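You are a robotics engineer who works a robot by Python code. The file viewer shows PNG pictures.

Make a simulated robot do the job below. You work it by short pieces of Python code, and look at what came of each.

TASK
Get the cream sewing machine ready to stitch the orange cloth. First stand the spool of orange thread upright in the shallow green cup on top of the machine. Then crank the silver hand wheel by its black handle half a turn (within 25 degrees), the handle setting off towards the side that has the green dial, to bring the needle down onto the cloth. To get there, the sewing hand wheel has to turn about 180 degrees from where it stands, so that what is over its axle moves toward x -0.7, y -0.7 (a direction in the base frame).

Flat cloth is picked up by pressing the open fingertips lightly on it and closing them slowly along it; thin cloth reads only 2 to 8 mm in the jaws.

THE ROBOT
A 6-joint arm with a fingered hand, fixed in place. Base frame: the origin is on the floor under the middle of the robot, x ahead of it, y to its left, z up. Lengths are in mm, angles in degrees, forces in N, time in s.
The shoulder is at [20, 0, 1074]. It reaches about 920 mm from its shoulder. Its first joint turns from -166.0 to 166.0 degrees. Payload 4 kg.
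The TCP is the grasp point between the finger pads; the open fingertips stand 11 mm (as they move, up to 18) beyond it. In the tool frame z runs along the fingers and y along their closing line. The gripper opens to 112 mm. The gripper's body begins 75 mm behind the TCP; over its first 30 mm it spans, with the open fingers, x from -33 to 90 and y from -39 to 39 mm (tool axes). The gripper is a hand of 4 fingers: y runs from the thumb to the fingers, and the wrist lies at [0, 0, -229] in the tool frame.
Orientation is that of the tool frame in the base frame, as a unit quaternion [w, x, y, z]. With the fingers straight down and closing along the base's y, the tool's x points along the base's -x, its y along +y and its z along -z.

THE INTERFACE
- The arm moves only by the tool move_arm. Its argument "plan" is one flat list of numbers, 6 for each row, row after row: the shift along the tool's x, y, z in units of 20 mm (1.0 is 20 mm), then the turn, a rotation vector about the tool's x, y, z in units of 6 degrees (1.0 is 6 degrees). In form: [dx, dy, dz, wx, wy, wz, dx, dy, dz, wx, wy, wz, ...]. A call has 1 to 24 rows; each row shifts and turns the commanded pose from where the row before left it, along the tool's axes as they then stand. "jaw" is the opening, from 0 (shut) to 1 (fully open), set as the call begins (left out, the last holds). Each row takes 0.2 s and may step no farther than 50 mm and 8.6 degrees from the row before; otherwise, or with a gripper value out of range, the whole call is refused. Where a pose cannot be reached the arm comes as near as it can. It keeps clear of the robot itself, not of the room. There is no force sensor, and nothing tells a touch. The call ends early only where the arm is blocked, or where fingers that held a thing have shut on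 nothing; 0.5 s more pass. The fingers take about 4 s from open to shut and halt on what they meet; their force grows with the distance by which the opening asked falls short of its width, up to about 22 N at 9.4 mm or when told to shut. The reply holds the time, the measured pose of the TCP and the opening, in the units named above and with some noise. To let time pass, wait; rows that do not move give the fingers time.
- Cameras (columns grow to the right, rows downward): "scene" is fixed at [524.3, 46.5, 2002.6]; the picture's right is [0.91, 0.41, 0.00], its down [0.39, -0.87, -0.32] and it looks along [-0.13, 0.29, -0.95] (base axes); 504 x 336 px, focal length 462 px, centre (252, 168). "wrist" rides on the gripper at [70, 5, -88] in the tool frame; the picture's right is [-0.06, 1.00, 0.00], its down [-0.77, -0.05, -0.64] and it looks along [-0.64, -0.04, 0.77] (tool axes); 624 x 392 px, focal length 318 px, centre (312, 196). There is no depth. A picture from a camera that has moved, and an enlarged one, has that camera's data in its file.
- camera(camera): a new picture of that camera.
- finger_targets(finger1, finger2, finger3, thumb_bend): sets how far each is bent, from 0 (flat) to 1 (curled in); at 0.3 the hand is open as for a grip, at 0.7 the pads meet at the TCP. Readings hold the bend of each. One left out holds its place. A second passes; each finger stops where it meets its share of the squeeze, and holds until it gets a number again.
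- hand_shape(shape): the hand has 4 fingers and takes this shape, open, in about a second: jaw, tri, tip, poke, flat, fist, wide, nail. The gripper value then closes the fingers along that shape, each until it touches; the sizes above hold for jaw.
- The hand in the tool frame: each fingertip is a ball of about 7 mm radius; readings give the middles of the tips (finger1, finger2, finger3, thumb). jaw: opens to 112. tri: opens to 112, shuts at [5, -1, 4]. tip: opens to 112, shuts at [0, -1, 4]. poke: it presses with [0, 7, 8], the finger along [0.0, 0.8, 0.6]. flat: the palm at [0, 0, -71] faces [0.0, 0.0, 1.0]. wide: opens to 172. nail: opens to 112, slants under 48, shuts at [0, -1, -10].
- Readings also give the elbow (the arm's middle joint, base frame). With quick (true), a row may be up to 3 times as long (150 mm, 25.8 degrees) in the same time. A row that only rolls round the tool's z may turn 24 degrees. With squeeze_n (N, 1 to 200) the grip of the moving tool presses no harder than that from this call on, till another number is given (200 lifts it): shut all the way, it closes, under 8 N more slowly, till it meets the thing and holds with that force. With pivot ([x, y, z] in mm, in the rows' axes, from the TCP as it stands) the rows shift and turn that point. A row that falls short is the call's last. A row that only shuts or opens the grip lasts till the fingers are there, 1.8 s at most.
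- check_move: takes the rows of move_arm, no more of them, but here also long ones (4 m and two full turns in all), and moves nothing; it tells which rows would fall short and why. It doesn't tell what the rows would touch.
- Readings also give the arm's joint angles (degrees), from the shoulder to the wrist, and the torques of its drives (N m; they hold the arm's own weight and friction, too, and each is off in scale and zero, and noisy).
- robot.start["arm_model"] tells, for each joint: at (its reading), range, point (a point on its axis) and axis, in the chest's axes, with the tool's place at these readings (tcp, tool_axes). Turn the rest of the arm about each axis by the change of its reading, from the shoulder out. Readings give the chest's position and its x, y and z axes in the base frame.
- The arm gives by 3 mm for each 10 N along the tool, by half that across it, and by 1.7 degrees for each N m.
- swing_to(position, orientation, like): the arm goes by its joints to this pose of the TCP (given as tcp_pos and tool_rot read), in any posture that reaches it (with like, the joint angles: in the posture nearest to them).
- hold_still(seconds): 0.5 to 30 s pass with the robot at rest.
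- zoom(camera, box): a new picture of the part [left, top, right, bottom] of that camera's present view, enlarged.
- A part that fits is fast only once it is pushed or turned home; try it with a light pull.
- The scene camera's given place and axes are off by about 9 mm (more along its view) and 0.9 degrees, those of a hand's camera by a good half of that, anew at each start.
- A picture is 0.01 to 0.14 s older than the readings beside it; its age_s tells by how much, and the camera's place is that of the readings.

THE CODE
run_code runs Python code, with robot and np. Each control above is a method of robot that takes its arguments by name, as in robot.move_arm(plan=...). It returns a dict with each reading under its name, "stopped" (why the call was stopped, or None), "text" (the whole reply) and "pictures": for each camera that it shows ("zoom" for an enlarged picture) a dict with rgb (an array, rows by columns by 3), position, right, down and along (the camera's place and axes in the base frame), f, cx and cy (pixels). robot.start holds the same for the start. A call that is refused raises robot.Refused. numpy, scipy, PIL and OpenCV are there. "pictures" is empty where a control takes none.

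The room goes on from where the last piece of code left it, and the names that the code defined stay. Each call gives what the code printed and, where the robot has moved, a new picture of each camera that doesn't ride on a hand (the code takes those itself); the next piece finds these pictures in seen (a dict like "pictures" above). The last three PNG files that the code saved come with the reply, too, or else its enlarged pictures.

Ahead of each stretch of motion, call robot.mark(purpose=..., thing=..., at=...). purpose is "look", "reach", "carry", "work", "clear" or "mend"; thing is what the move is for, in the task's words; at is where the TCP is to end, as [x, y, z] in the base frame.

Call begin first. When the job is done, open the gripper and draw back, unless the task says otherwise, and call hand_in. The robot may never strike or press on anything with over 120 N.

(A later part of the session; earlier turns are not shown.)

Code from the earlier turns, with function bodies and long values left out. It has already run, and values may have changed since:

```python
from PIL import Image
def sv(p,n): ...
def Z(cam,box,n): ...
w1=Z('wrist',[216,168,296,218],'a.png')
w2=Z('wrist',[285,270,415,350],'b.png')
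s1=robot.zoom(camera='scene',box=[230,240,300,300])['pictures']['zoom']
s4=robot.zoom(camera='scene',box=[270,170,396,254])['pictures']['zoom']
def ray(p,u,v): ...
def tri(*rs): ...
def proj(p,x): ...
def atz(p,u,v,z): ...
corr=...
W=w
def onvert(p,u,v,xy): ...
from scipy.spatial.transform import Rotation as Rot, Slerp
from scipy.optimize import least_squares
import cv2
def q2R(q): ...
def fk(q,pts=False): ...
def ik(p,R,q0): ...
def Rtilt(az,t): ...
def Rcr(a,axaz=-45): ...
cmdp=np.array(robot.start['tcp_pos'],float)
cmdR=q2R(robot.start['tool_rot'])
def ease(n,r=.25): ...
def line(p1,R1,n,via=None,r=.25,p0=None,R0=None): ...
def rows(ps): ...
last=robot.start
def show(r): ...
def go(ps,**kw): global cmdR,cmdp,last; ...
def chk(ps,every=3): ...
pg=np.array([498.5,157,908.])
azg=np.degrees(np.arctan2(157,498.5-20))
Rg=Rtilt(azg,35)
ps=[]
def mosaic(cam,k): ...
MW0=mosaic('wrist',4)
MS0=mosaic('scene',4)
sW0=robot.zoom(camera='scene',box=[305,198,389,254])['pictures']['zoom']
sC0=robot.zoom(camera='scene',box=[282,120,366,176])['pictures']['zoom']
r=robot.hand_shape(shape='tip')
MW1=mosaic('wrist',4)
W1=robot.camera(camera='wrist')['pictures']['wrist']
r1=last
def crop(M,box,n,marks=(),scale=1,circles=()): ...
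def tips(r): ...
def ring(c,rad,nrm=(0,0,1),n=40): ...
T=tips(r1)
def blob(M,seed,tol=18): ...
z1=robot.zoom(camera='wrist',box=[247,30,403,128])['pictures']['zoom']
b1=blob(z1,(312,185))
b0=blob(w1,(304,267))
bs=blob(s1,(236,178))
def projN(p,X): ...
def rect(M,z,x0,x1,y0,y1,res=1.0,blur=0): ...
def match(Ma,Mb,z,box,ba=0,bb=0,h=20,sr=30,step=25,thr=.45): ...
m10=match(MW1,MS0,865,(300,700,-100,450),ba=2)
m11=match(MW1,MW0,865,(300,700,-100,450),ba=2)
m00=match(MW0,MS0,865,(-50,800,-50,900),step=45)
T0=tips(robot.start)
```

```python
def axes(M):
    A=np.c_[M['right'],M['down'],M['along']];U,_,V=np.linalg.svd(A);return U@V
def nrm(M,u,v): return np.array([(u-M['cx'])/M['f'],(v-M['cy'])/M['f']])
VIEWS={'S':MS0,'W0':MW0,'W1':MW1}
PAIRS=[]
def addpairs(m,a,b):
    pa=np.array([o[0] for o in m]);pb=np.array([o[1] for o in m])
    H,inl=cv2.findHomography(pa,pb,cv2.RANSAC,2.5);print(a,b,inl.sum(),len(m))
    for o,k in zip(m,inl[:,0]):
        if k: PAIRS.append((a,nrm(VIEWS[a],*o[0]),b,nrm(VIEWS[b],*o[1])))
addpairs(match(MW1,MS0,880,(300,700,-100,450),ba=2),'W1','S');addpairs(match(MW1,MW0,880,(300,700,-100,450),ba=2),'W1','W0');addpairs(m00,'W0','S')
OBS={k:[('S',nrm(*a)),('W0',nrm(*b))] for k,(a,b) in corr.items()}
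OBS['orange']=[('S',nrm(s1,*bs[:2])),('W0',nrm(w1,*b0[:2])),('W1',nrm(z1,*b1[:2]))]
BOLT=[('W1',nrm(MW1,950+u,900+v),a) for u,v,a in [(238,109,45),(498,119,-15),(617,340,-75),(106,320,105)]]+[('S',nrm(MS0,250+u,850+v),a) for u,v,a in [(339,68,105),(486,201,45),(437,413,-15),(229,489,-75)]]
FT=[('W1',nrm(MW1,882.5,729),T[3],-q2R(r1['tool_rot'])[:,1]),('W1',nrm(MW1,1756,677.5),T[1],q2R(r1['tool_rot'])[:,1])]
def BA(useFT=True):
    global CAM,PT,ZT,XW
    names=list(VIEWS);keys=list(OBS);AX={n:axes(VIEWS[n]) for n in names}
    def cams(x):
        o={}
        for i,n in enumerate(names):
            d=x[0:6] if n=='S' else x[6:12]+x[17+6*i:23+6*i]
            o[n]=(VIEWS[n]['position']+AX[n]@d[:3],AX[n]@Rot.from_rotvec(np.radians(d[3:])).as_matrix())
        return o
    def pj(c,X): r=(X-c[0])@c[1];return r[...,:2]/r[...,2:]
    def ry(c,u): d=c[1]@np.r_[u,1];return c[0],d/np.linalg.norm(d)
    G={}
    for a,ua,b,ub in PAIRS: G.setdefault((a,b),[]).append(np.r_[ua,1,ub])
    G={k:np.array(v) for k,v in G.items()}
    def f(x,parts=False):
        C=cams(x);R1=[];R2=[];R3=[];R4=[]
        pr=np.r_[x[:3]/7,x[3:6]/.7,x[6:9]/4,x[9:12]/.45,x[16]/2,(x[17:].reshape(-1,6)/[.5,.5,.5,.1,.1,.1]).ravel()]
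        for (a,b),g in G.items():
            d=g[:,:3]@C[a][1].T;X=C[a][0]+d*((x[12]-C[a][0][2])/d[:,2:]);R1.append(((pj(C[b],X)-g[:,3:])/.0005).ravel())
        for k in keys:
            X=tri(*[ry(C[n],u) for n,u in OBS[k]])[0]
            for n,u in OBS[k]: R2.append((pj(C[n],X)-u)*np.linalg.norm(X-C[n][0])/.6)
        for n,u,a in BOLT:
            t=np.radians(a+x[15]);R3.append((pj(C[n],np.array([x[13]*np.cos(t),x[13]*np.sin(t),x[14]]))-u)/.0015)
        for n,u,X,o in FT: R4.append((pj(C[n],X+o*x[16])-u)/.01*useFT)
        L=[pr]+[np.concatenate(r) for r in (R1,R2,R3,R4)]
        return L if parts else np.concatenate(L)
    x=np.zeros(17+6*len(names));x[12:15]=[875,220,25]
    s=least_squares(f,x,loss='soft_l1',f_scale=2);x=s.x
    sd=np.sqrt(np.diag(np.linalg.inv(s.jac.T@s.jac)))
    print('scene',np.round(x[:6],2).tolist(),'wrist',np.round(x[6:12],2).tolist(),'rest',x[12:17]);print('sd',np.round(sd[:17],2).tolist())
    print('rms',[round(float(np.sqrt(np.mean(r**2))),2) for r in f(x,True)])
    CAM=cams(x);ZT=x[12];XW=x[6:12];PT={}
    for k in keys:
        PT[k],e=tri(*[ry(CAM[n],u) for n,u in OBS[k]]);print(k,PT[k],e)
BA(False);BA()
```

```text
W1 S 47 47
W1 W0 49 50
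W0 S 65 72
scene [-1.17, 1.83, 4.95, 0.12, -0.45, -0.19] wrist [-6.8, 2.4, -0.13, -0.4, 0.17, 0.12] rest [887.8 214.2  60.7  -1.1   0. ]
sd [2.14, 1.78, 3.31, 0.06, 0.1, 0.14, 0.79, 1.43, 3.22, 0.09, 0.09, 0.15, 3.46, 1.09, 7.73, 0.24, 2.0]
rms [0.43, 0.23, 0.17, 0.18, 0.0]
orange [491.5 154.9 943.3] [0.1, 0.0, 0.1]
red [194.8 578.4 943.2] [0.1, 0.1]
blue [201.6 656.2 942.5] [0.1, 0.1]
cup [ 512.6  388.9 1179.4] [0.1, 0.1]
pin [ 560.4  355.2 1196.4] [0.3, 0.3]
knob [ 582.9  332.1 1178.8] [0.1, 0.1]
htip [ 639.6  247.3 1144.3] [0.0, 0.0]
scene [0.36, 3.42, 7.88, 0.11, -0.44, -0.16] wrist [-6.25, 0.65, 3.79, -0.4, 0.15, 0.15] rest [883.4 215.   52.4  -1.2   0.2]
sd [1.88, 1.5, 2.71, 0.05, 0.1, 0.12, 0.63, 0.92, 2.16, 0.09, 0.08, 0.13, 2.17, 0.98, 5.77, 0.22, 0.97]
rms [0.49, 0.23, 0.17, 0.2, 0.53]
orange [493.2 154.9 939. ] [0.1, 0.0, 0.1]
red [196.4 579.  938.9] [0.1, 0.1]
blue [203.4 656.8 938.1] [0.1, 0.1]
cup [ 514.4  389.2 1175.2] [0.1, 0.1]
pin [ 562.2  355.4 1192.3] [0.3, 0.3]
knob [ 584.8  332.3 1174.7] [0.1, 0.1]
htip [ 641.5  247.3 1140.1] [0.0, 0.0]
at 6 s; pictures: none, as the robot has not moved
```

```python
def cal(M):
    o=dict(M);A=axes(M)
    if M['position'][2]>1900: p,B=CAM['S']
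    else: p=M['position']+A@XW[:3];B=A@Rot.from_rotvec(np.radians(XW[3:])).as_matrix()
    o['position']=p;o['right'],o['down'],o['along']=B.T;return o
sp=PT['orange'].copy();err=np.array(last['tcp_pos'])-cmdp
pg=sp-[0,0,16]-Rg@np.array([-0.3,-1,4.])
robot.mark(purpose='reach',thing='spool of orange thread',at=pg.tolist())
ps=line(pg-err,Rg,8,r=.4)
r2=go(ps,jaw=0.43)
MW2=mosaic('wrist',4);c=cal(MW2);T2=tips(r2)
print('mid tips',(T2[1]+T2[3])/2)
crop(c,[700,200,2000,1200],'a.png',marks=ring(sp,14)+[(T2[1]+T2[3])/2],circles=[(T2[1],7),(T2[3],7)],scale=.8)
```

```text
stopped None
clock 8.0
tcp_pos [491.6, 152.9, 928.5]
tool_rot [-0.046, 0.942, 0.153, 0.295]
grip_width 48.5
bend [0.02, 0.53, 0.02, 0.52]
fingertips [[18.5, 86.0, -9.5], [0.4, 30.5, 3.9], [-18.6, 85.7, -9.4], [-0.3, -32.9, 3.2]]
joint angles [-17.9, 30.9, 0.0, 130.2, -0.2, -15.9, 89.4]
joint torques [-0.22, -14.31, 0.47, -3.02, -0.09, -0.53, -0.04]
err [-0.6 -1.3  0.3] [-0.28, 0.18, 0.22]
mid tips [493.2 154.7 925.6]
at 8 s; pictures: scene, a.png
```

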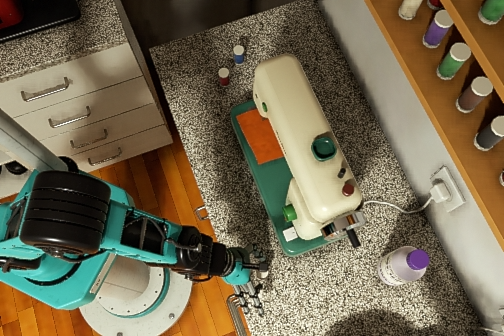

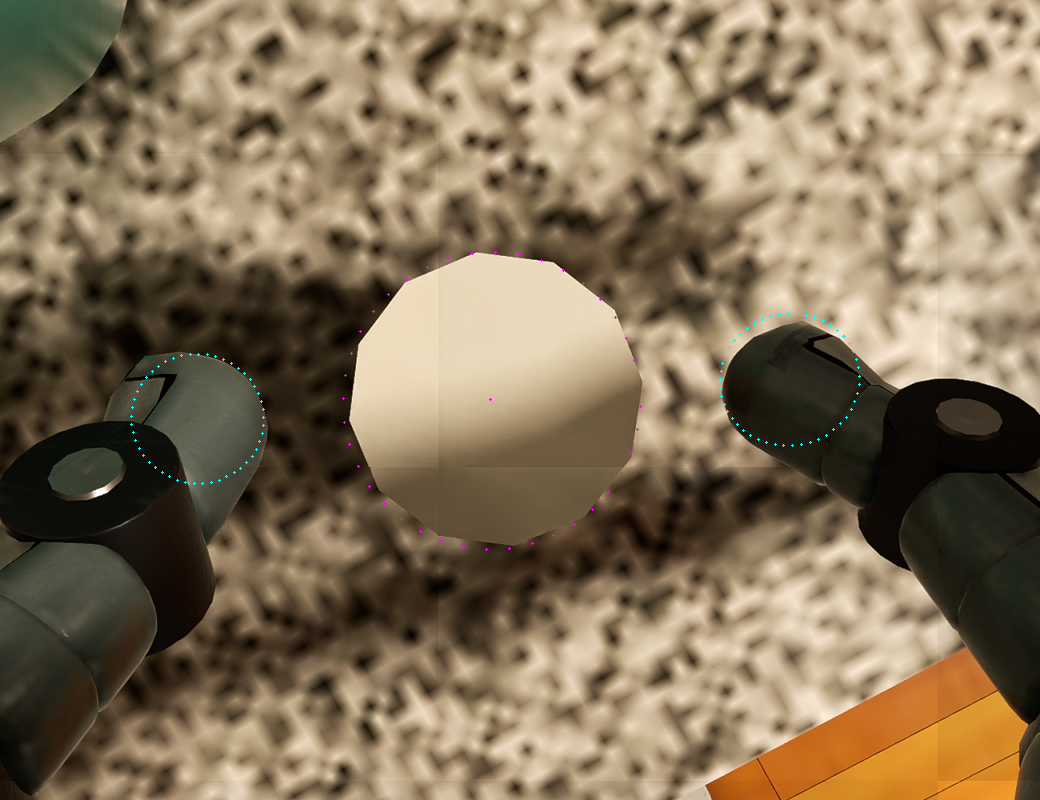

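```python
r3=go([(cmdp,cmdR)],jaw=0.0,squeeze_n=8)
MW3=mosaic('wrist',4);c=cal(MW3);T3=tips(r3)
print('mid tips',(T3[1]+T3[3])/2)
crop(c,[700,200,2000,1200],'a.png',marks=ring(sp,14)+[(T3[1]+T3[3])/2],circles=[(T3[1],7),(T3[3],7)],scale=.8)
# cup geometry from earlier pictures
cup=PT['cup']
crop(cal(w2),[380,60,620,260],'b.png',marks=ring(cup,23)+ring(cup-[0,0,18],23)+[cup],scale=4)
crop(cal(sC0),[130,50,370,280],'c.png',marks=ring(cup,23)+ring(cup,18)+[cup],scale=3)
```

```text
stopped None
clock 10.3
tcp_pos [491.2, 153.0, 928.3]
tool_rot [-0.046, 0.942, 0.153, 0.295]
grip_width 15.6
bend [0.11, 0.66, 0.11, 0.64]
fingertips [[18.5, 78.3, -3.1], [0.6, 12.9, 4.7], [-18.6, 77.6, -3.1], [0.3, -15.4, 1.8]]
joint angles [-18.0, 30.9, 0.0, 130.2, -0.2, -16.0, 89.4]
joint torques [0.34, -14.5, 0.35, -3.34, -0.08, -0.47, -0.05]
err [-1.  -1.2  0.1] [-0.28, 0.18, 0.22]
mid tips [492.9 154.9 925.9]
at 10 s; pictures: scene, a.png, b.png, c.png
```

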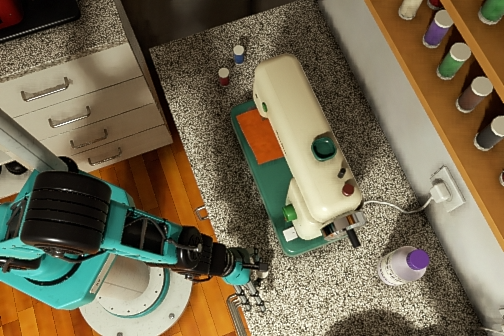

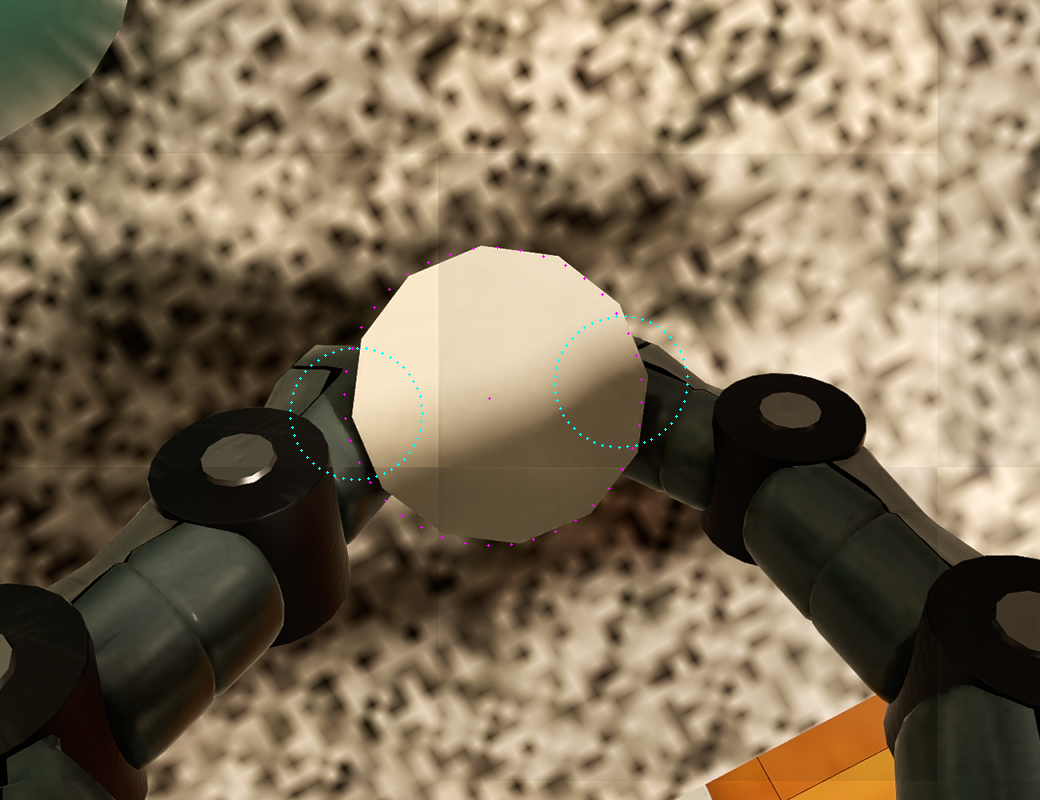

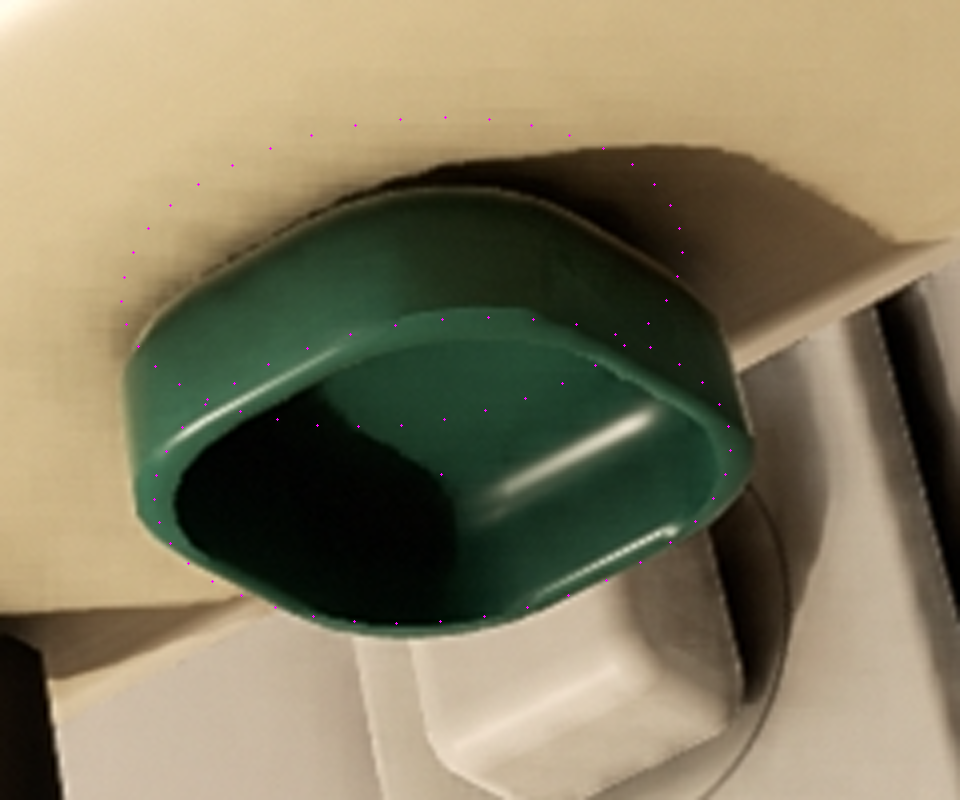

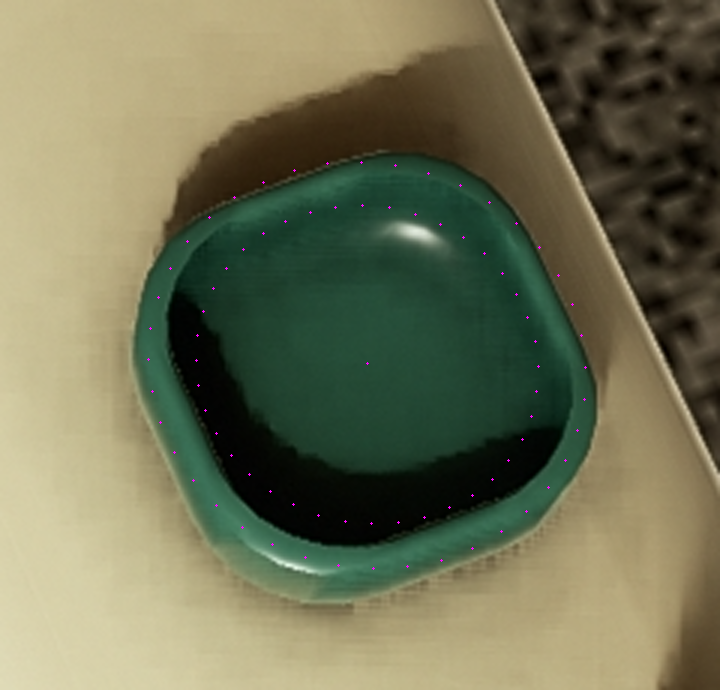

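```python
a=Z('scene',[215,245,299,301],'a.png')
crop(cal(a),[150,60,400,290],'b.png',marks=ring(sp,14),circles=[(T3[1],7),(T3[3],7)],scale=4)
r=robot.camera(camera='wrist');print(r['text']);sv(r['pictures']['wrist'],'c.png')
```

```text
a.png (336, 504, 3) 2769.5 222.0 -462.0 [ 524.3   46.5 2002.6]
taken
at 10 s; pictures: a.png, b.png, c.png
```

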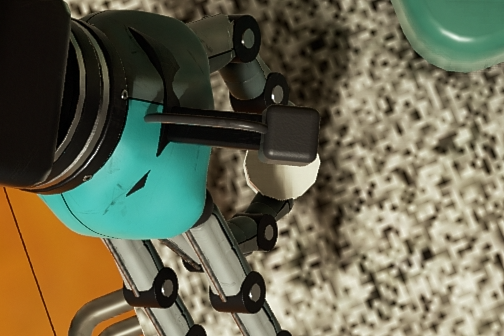

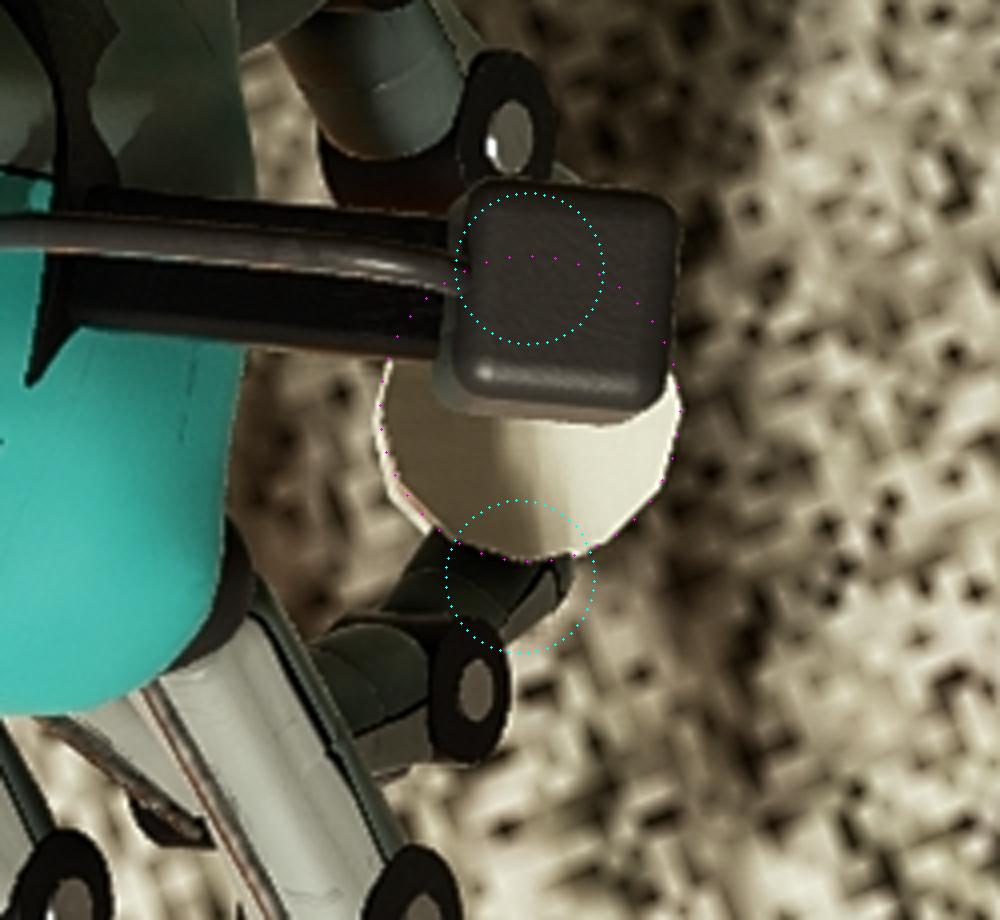

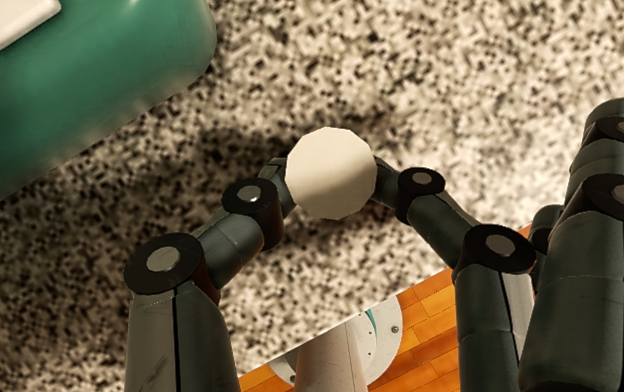

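```python
Rm=q2R(r3['tool_rot']);pm=np.array(r3['tcp_pos'])
top=atz(c,700+499/.8,200+394/.8,939.5);print(top)
h=np.array([np.cos(np.radians(azg)),np.sin(np.radians(azg)),0])
up=np.array([0,0,1.])+np.tan(np.radians(4))*Rm[:,1];up/=np.linalg.norm(up)
top_t=Rm.T@(top-pm);up_t=Rm.T@up;bot_t=top_t-55.5*up_t;print(top_t,up_t.tolist(),bot_t)
def level(R):
    u=R@up_t;a=np.cross(u,[0,0,1]);return Rot.from_rotvec(a/np.linalg.norm(a)*np.arcsin(np.linalg.norm(a))).as_matrix()@R
Rp=level(Rtilt(36,35));ph=cup+[0,0,16]-Rp@bot_t
ps=line(ph,Rp,24,via=[[488,150,1180],[490,200,1340],[ph[0],ph[1]-5,1300]],r=.3)
chk(ps,4)
for p,R in ps: b=p+R@bot_t;print(b,round((b[0]+b[1])/2**.5))
print('dial',tri(ray(cal(s4),57,180),ray(cal(W),316,233)))
```

```text
[493.8 154.5 939.5]
[ 8.8 -0.5 -7.5] [0.5683741358805882, 0.07333559778682612, -0.8194954128970117] [-22.7  -4.6  38. ]
max step 31.218897631252702 1.0902290014421576
0 [492.1 154.2 930.3] [-18.   30.6   0.  129.9  -0.1 -15.5  89.8] 0.0 wrist [ 367.4  113.1 1117.9]
4 [491.4 154.3 982.4] [-17.4  23.3   0.  128.1  -1.1  -6.4  87.5] 0.0 wrist [ 367.4  110.7 1169.9]
8 [ 490.7  164.2 1096.3] [-17.7  11.2   0.  118.7  -2.5  15.1  84.8] 0.0 wrist [ 368.6  115.  1283.7]
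12 [ 493.2  203.9 1213.9] [-22.5   7.1   0.  100.2  -1.7  37.6  85. ] 0.0 wrist [ 373.7  148.8 1401.3]
16 [ 503.3  302.1 1282.6] [-34.5  15.1   0.   76.2   6.7  53.6  84.4] 0.0 wrist [ 386.7  241.2 1470.1]
20 [ 512.2  379.5 1253.6] [-41.6  23.8   0.   68.3  11.5  53.   83.6] 0.0 wrist [ 397.9  314.8 1441.3]
23 [ 512.8  386.4 1235.6] [-41.9  24.4   0.   70.7  10.6  50.   84.3] 0.0 wrist [ 399.2  320.8 1423.3]
every row is in reach
fingertips at the last pose, as now bent (base frame): [[568.0, 333.0, 1253.0], [522.0, 377.0, 1232.0], [544.0, 313.0, 1232.0], [504.0, 400.0, 1232.0]]
[493.7 159.5 886.2] 462
[493.6 159.4 892.7] 462
[493.4 159.3 903.5] 462
[493.2 159.2 918.7] 461
[492.9 159.4 938.2] 461
[492.6 160.1 962. ] 462
[492.3 161.7 990.1] 462
[ 492.2  164.5 1021.2] 464
[ 492.2  168.8 1052.1] 467
[ 492.3  174.8 1082.7] 472
[ 492.8  182.9 1112.7] 478
[ 493.5  193.7 1141.9] 486
[ 494.7  207.8 1169.6] 497
[ 496.4  226.  1194.8] 511
[ 498.6  248.6 1216. ] 528
[ 501.5  275.5 1231.1] 549
[ 504.8  305.4 1238.3] 573
[ 508.   333.2 1237.2] 595
[ 510.6  355.7 1230.3] 613
[ 512.6  372.2 1220.2] 626
[ 513.7  382.5 1209.3] 634
[ 514.3  387.4 1199.7] 638
[ 514.4  388.9 1193.4] 639
[ 514.4  389.2 1191.2] 639
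dial (array([ 491.9,  277.8, 1033. ]), [4.6, 4.6])
at 10 s; pictures: scene
```

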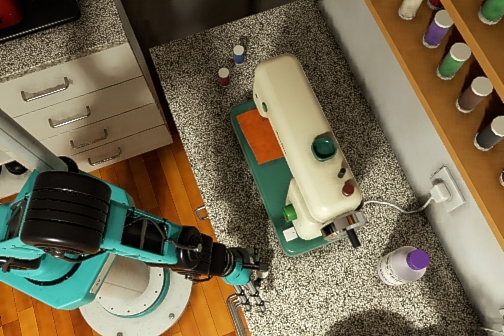

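```python
robot.mark(purpose='carry',thing='spool of orange thread',at=(ph-[0,0,25]).tolist())
r4=go(ps)
MW4=mosaic('wrist',4);c=cal(MW4);T4=tips(r4)
Rm=q2R(r4['tool_rot']);pm=np.array(r4['tcp_pos'])
mk=ring(pm+Rm@top_t,14,Rm@up_t)+ring(pm+Rm@bot_t,14,Rm@up_t)+ring(cup,23)+[PT['pin'],PT['knob'],PT['htip']]
print('bottom',pm+Rm@bot_t)
crop(c,[700,100,2496,1300],'a.png',marks=mk,scale=.7)
sC1=robot.zoom(camera='scene',box=[282,112,366,168])['pictures']['zoom']
crop(cal(sC1),[100,0,420,336],'b.png',marks=mk,scale=3)
```

```text
stopped None
clock 15.4
tcp_pos [511.8, 387.7, 1234.9]
tool_rot [-0.059, 0.904, 0.304, 0.294]
grip_width 15.5
bend [0.28, 0.66, 0.28, 0.64]
fingertips [[18.9, 64.7, 3.2], [0.6, 12.9, 4.7], [-18.6, 64.7, 2.9], [0.9, -16.5, 2.8]]
joint angles [-41.8, 24.3, 0.0, 71.1, 10.2, 49.8, 84.6]
joint torques [0.71, -16.48, 0.56, -6.47, -0.16, -0.57, -0.01]
err [-1.   1.3 -0.7] [0.03, 0.08, -0.13]
bottom [ 513.3  390.5 1190.5]
at 15 s; pictures: scene, a.png, b.png
```

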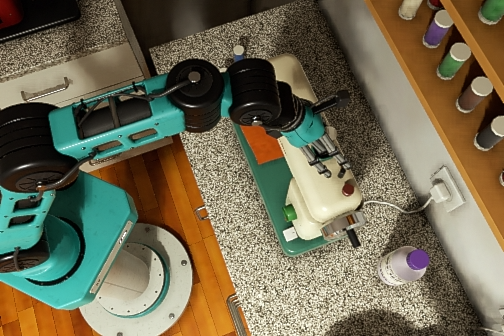

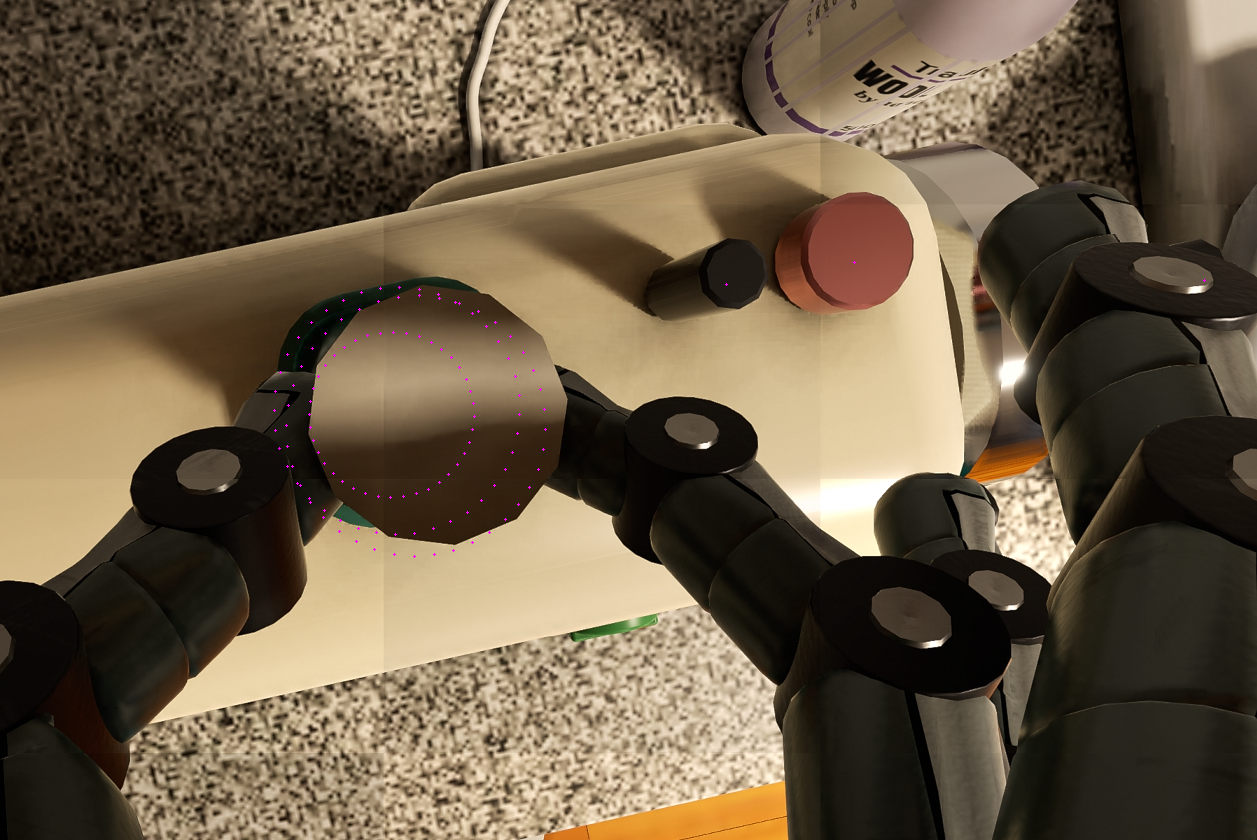

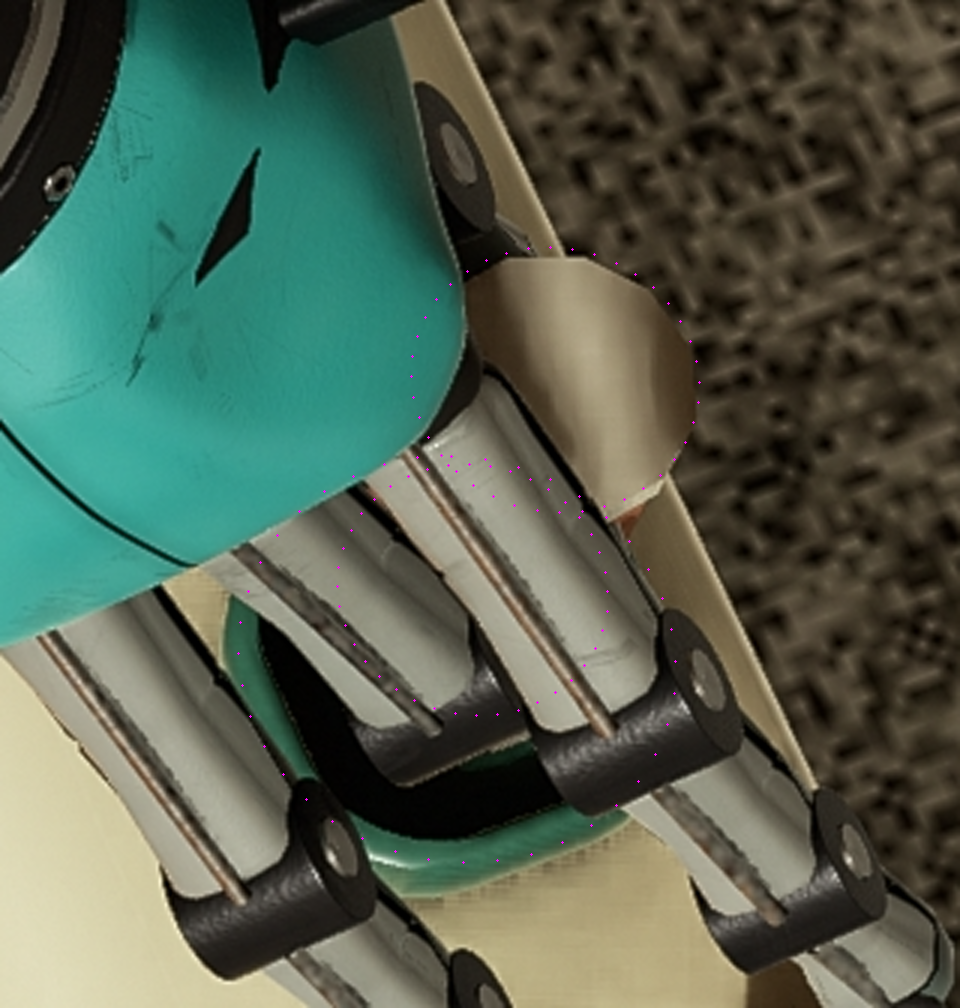

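```python
VIEWS['W4']=MW4
addpairs(match(cal(MW4),cal(MS0),ZT,(200,900,50,800),ba=1),'W4','S')
OBS['pin'].append(('W4',nrm(MW4,700+735/.7,100+273/.7)));OBS['knob'].append(('W4',nrm(MW4,700+858/.7,100+251/.7)))
BA();c=cal(MW4);cup=PT['cup']
print('pin base',onvert(c,671/.7+700,291/.7+100,PT['pin'][:2]),onvert(cal(w2),375,225,PT['pin'][:2]))
print('spool top',tri(ray(c,700+438/.7,100+415/.7),ray(cal(sC1),100+553/3,388/3)),pm+Rm@top_t)
# machine's long edges
for a,b,z in [((0,297),(780,137),1160),((150,722),(690,606),1140)]:
    A=atz(c,700+a[0]/.7,100+a[1]/.7,z);B=atz(c,700+b[0]/.7,100+b[1]/.7,z);print(A,B,np.degrees(np.arctan2(*(B-A)[[1,0]])))
def sq(cn,hw,az=-45,r=10):
    a=np.radians(az);e1=np.array([np.cos(a),np.sin(a),0]);e2=np.array([-np.sin(a),np.cos(a),0]);o=[]
    for t in np.linspace(-hw+r,hw-r,8): o+=[cn+e1*t+e2*hw,cn+e1*t-e2*hw,cn+e2*t+e1*hw,cn+e2*t-e1*hw]
    return o
c2=dict(c);c2['rgb']=(255*(c['rgb']/255.)**.6).astype(np.uint8)
crop(c2,[1000,400,1600,950],'a.png',marks=sq(cup,22.5),scale=1.6)
crop(cal(sC0),[130,50,370,280],'b.png',marks=sq(cup,22.5),scale=3)
crop(cal(w2),[380,60,620,260],'c.png',marks=sq(cup,22.5)+sq(cup-[0,0,12],22.5),scale=3)
```

```text
W4 S 131 132
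scene [1.36, 4.16, 7.0, 0.13, -0.46, -0.05] wrist [-6.01, 1.14, 3.52, -0.42, 0.13, 0.21] rest [883.5 214.9  53.3  -1.3   0.3]
sd [1.32, 1.23, 2.41, 0.04, 0.06, 0.1, 0.59, 0.9, 2.09, 0.07, 0.07, 0.11, 2.13, 0.92, 5.39, 0.22, 0.96]
rms [0.57, 0.2, 0.24, 0.26, 0.49]
orange [493.5 154.5 939.1] [0.1, 0.0, 0.1]
red [197.2 579.4 938.9] [0.1, 0.1]
blue [204.3 657.3 938.1] [0.0, 0.0]
cup [ 515.4  388.9 1175.3] [0.1, 0.1]
pin [ 563.4  354.9 1192.5] [0.4, 0.3, 0.3]
knob [ 586.   332.  1174.6] [0.3, 0.2, 0.3]
htip [ 642.2  246.6 1140.2] [0.0, 0.0]
pin base [ 563.9  355.6 1164.6] [ 563.3  355.5 1163.9]
spool top (array([ 515.1,  388.9, 1247. ]), [0.4, 0.4]) [ 513.4  390.5 1246. ]
[ 490.6  466.8 1160. ] [ 602.6  353.2 1160. ] -45.380500340909386
[ 423.2  396.1 1140. ] [ 513.8  304.5 1140. ] -45.315233044083236
at 15 s; pictures: a.png, b.png, c.png
```

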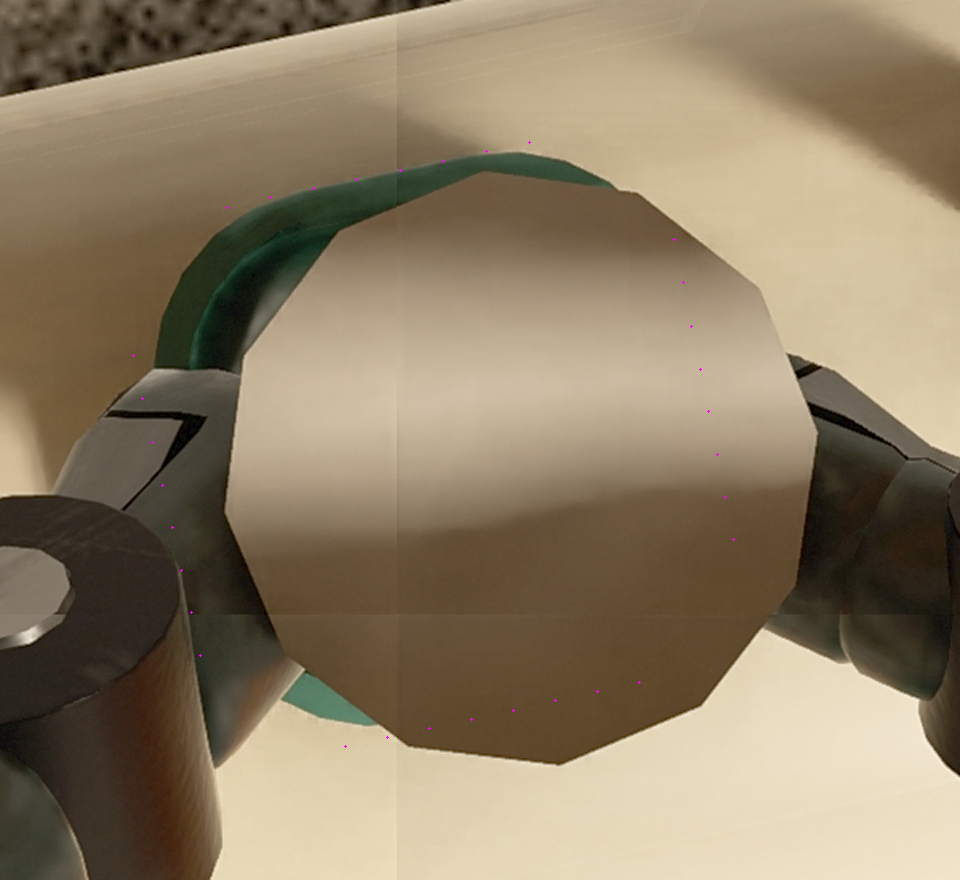

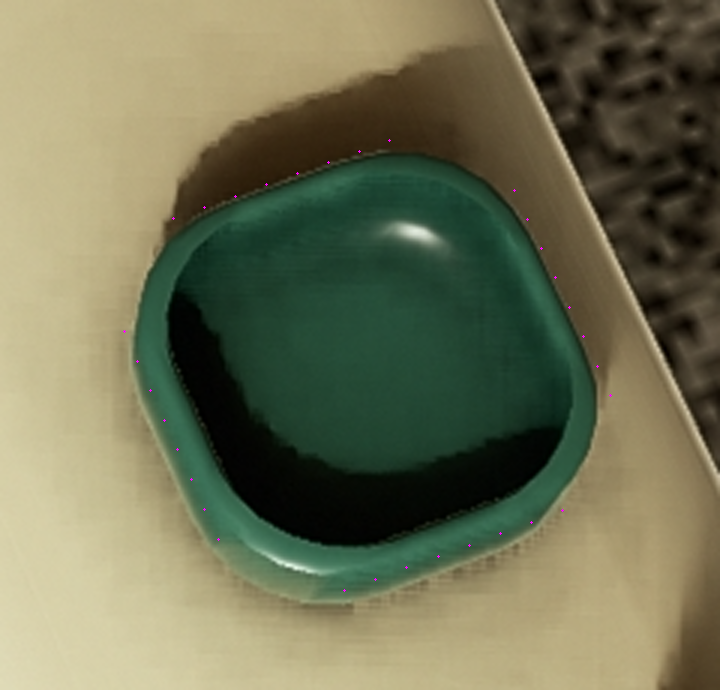

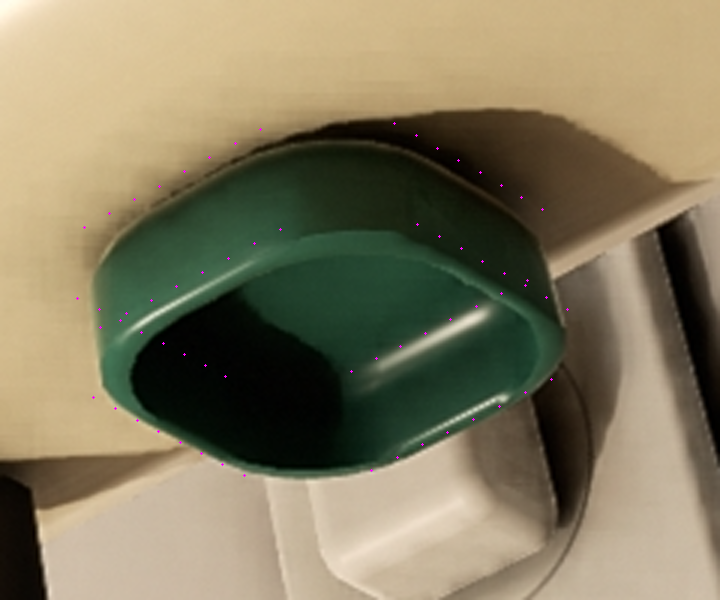

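```python
r5=go(line(cmdp+[1.0,-0.5,-27],cmdR,7,r=.45))
MW5=mosaic('wrist',4);c=cal(MW5)
Rm=q2R(r5['tool_rot']);pm=np.array(r5['tcp_pos'])
mk=ring(pm+Rm@top_t,14,Rm@up_t)+ring(pm+Rm@bot_t,14,Rm@up_t)+[PT['pin'],PT['knob']]
print('bottom',pm+Rm@bot_t)
crop(c,[700,100,2496,1300],'a.png',marks=mk,scale=.7)
sC2=robot.zoom(camera='scene',box=[282,112,366,168])['pictures']['zoom']
crop(cal(sC2),[100,0,420,336],'b.png',marks=mk,scale=3)
```

```text
stopped None
clock 17.2
tcp_pos [512.1, 385.8, 1210.3]
tool_rot [-0.061, 0.903, 0.306, 0.295]
grip_width 15.7
bend [0.28, 0.66, 0.28, 0.64]
fingertips [[18.9, 64.7, 3.2], [0.2, 11.9, 4.3], [-18.6, 64.7, 2.9], [-0.3, -14.9, 1.8]]
joint angles [-41.5, 24.3, 0.0, 75.9, 9.0, 44.9, 85.7]
joint torques [0.41, -14.1, 0.28, -5.3, 0.08, -0.31, -0.07]
err [-1.7 -0.1  1.7] [0.21, 0.0, 0.17]
bottom [ 513.7  388.8 1165.9]
at 17 s; pictures: scene, a.png, b.png
```

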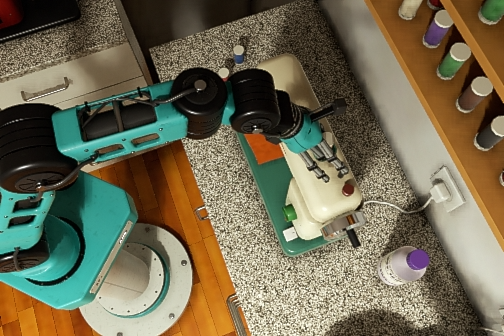

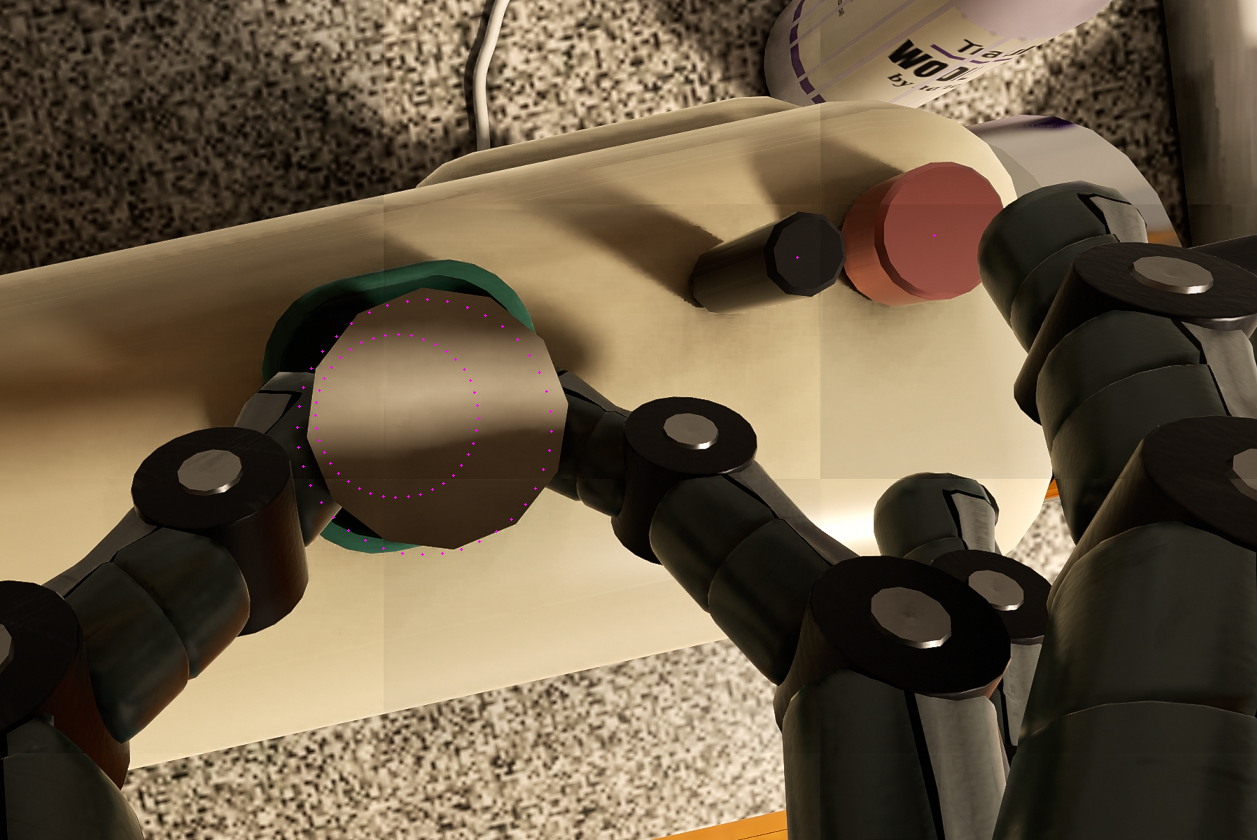

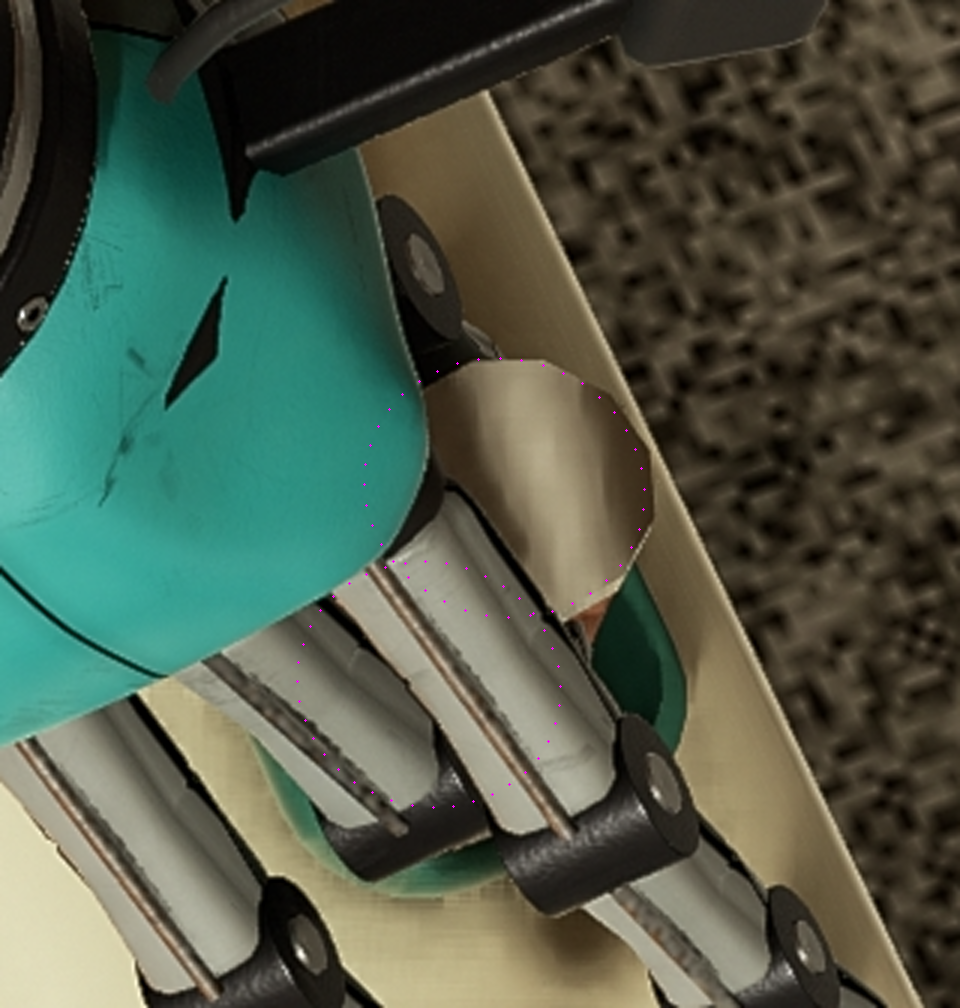

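```python
robot.mark(purpose='clear',thing='spool of orange thread',at=cmdp.tolist())
r6=go([(cmdp,cmdR)],jaw=0.45)
MW6=mosaic('wrist',4);c=cal(MW6)
crop(c,[700,100,2496,1300],'a.png',marks=ring(cup+[0,0,46],14),scale=.6)
crop(cal(sW0),[60,40,420,320],'b.png',marks=[PT['htip']],scale=3)
crop(cal(w2),[40,40,280,320],'c.png',marks=[PT['htip']],scale=3)
```

```text
stopped None
clock 19.1
tcp_pos [512.7, 386.1, 1208.0]
tool_rot [-0.061, 0.904, 0.305, 0.295]
grip_width 49.7
bend [0.03, 0.52, 0.03, 0.52]
fingertips [[19.3, 85.8, -9.5], [-0.6, 31.0, 4.3], [-19.2, 85.7, -10.4], [0.3, -33.5, 3.6]]
joint angles [-41.5, 24.4, 0.0, 76.0, 9.0, 44.8, 85.7]
joint torques [0.18, -15.89, 0.49, -6.7, 0.0, -0.48, -0.06]
err [-1.1  0.2 -0.6] [0.23, 0.04, 0.03]
at 19 s; pictures: scene, a.png, b.png, c.png
```

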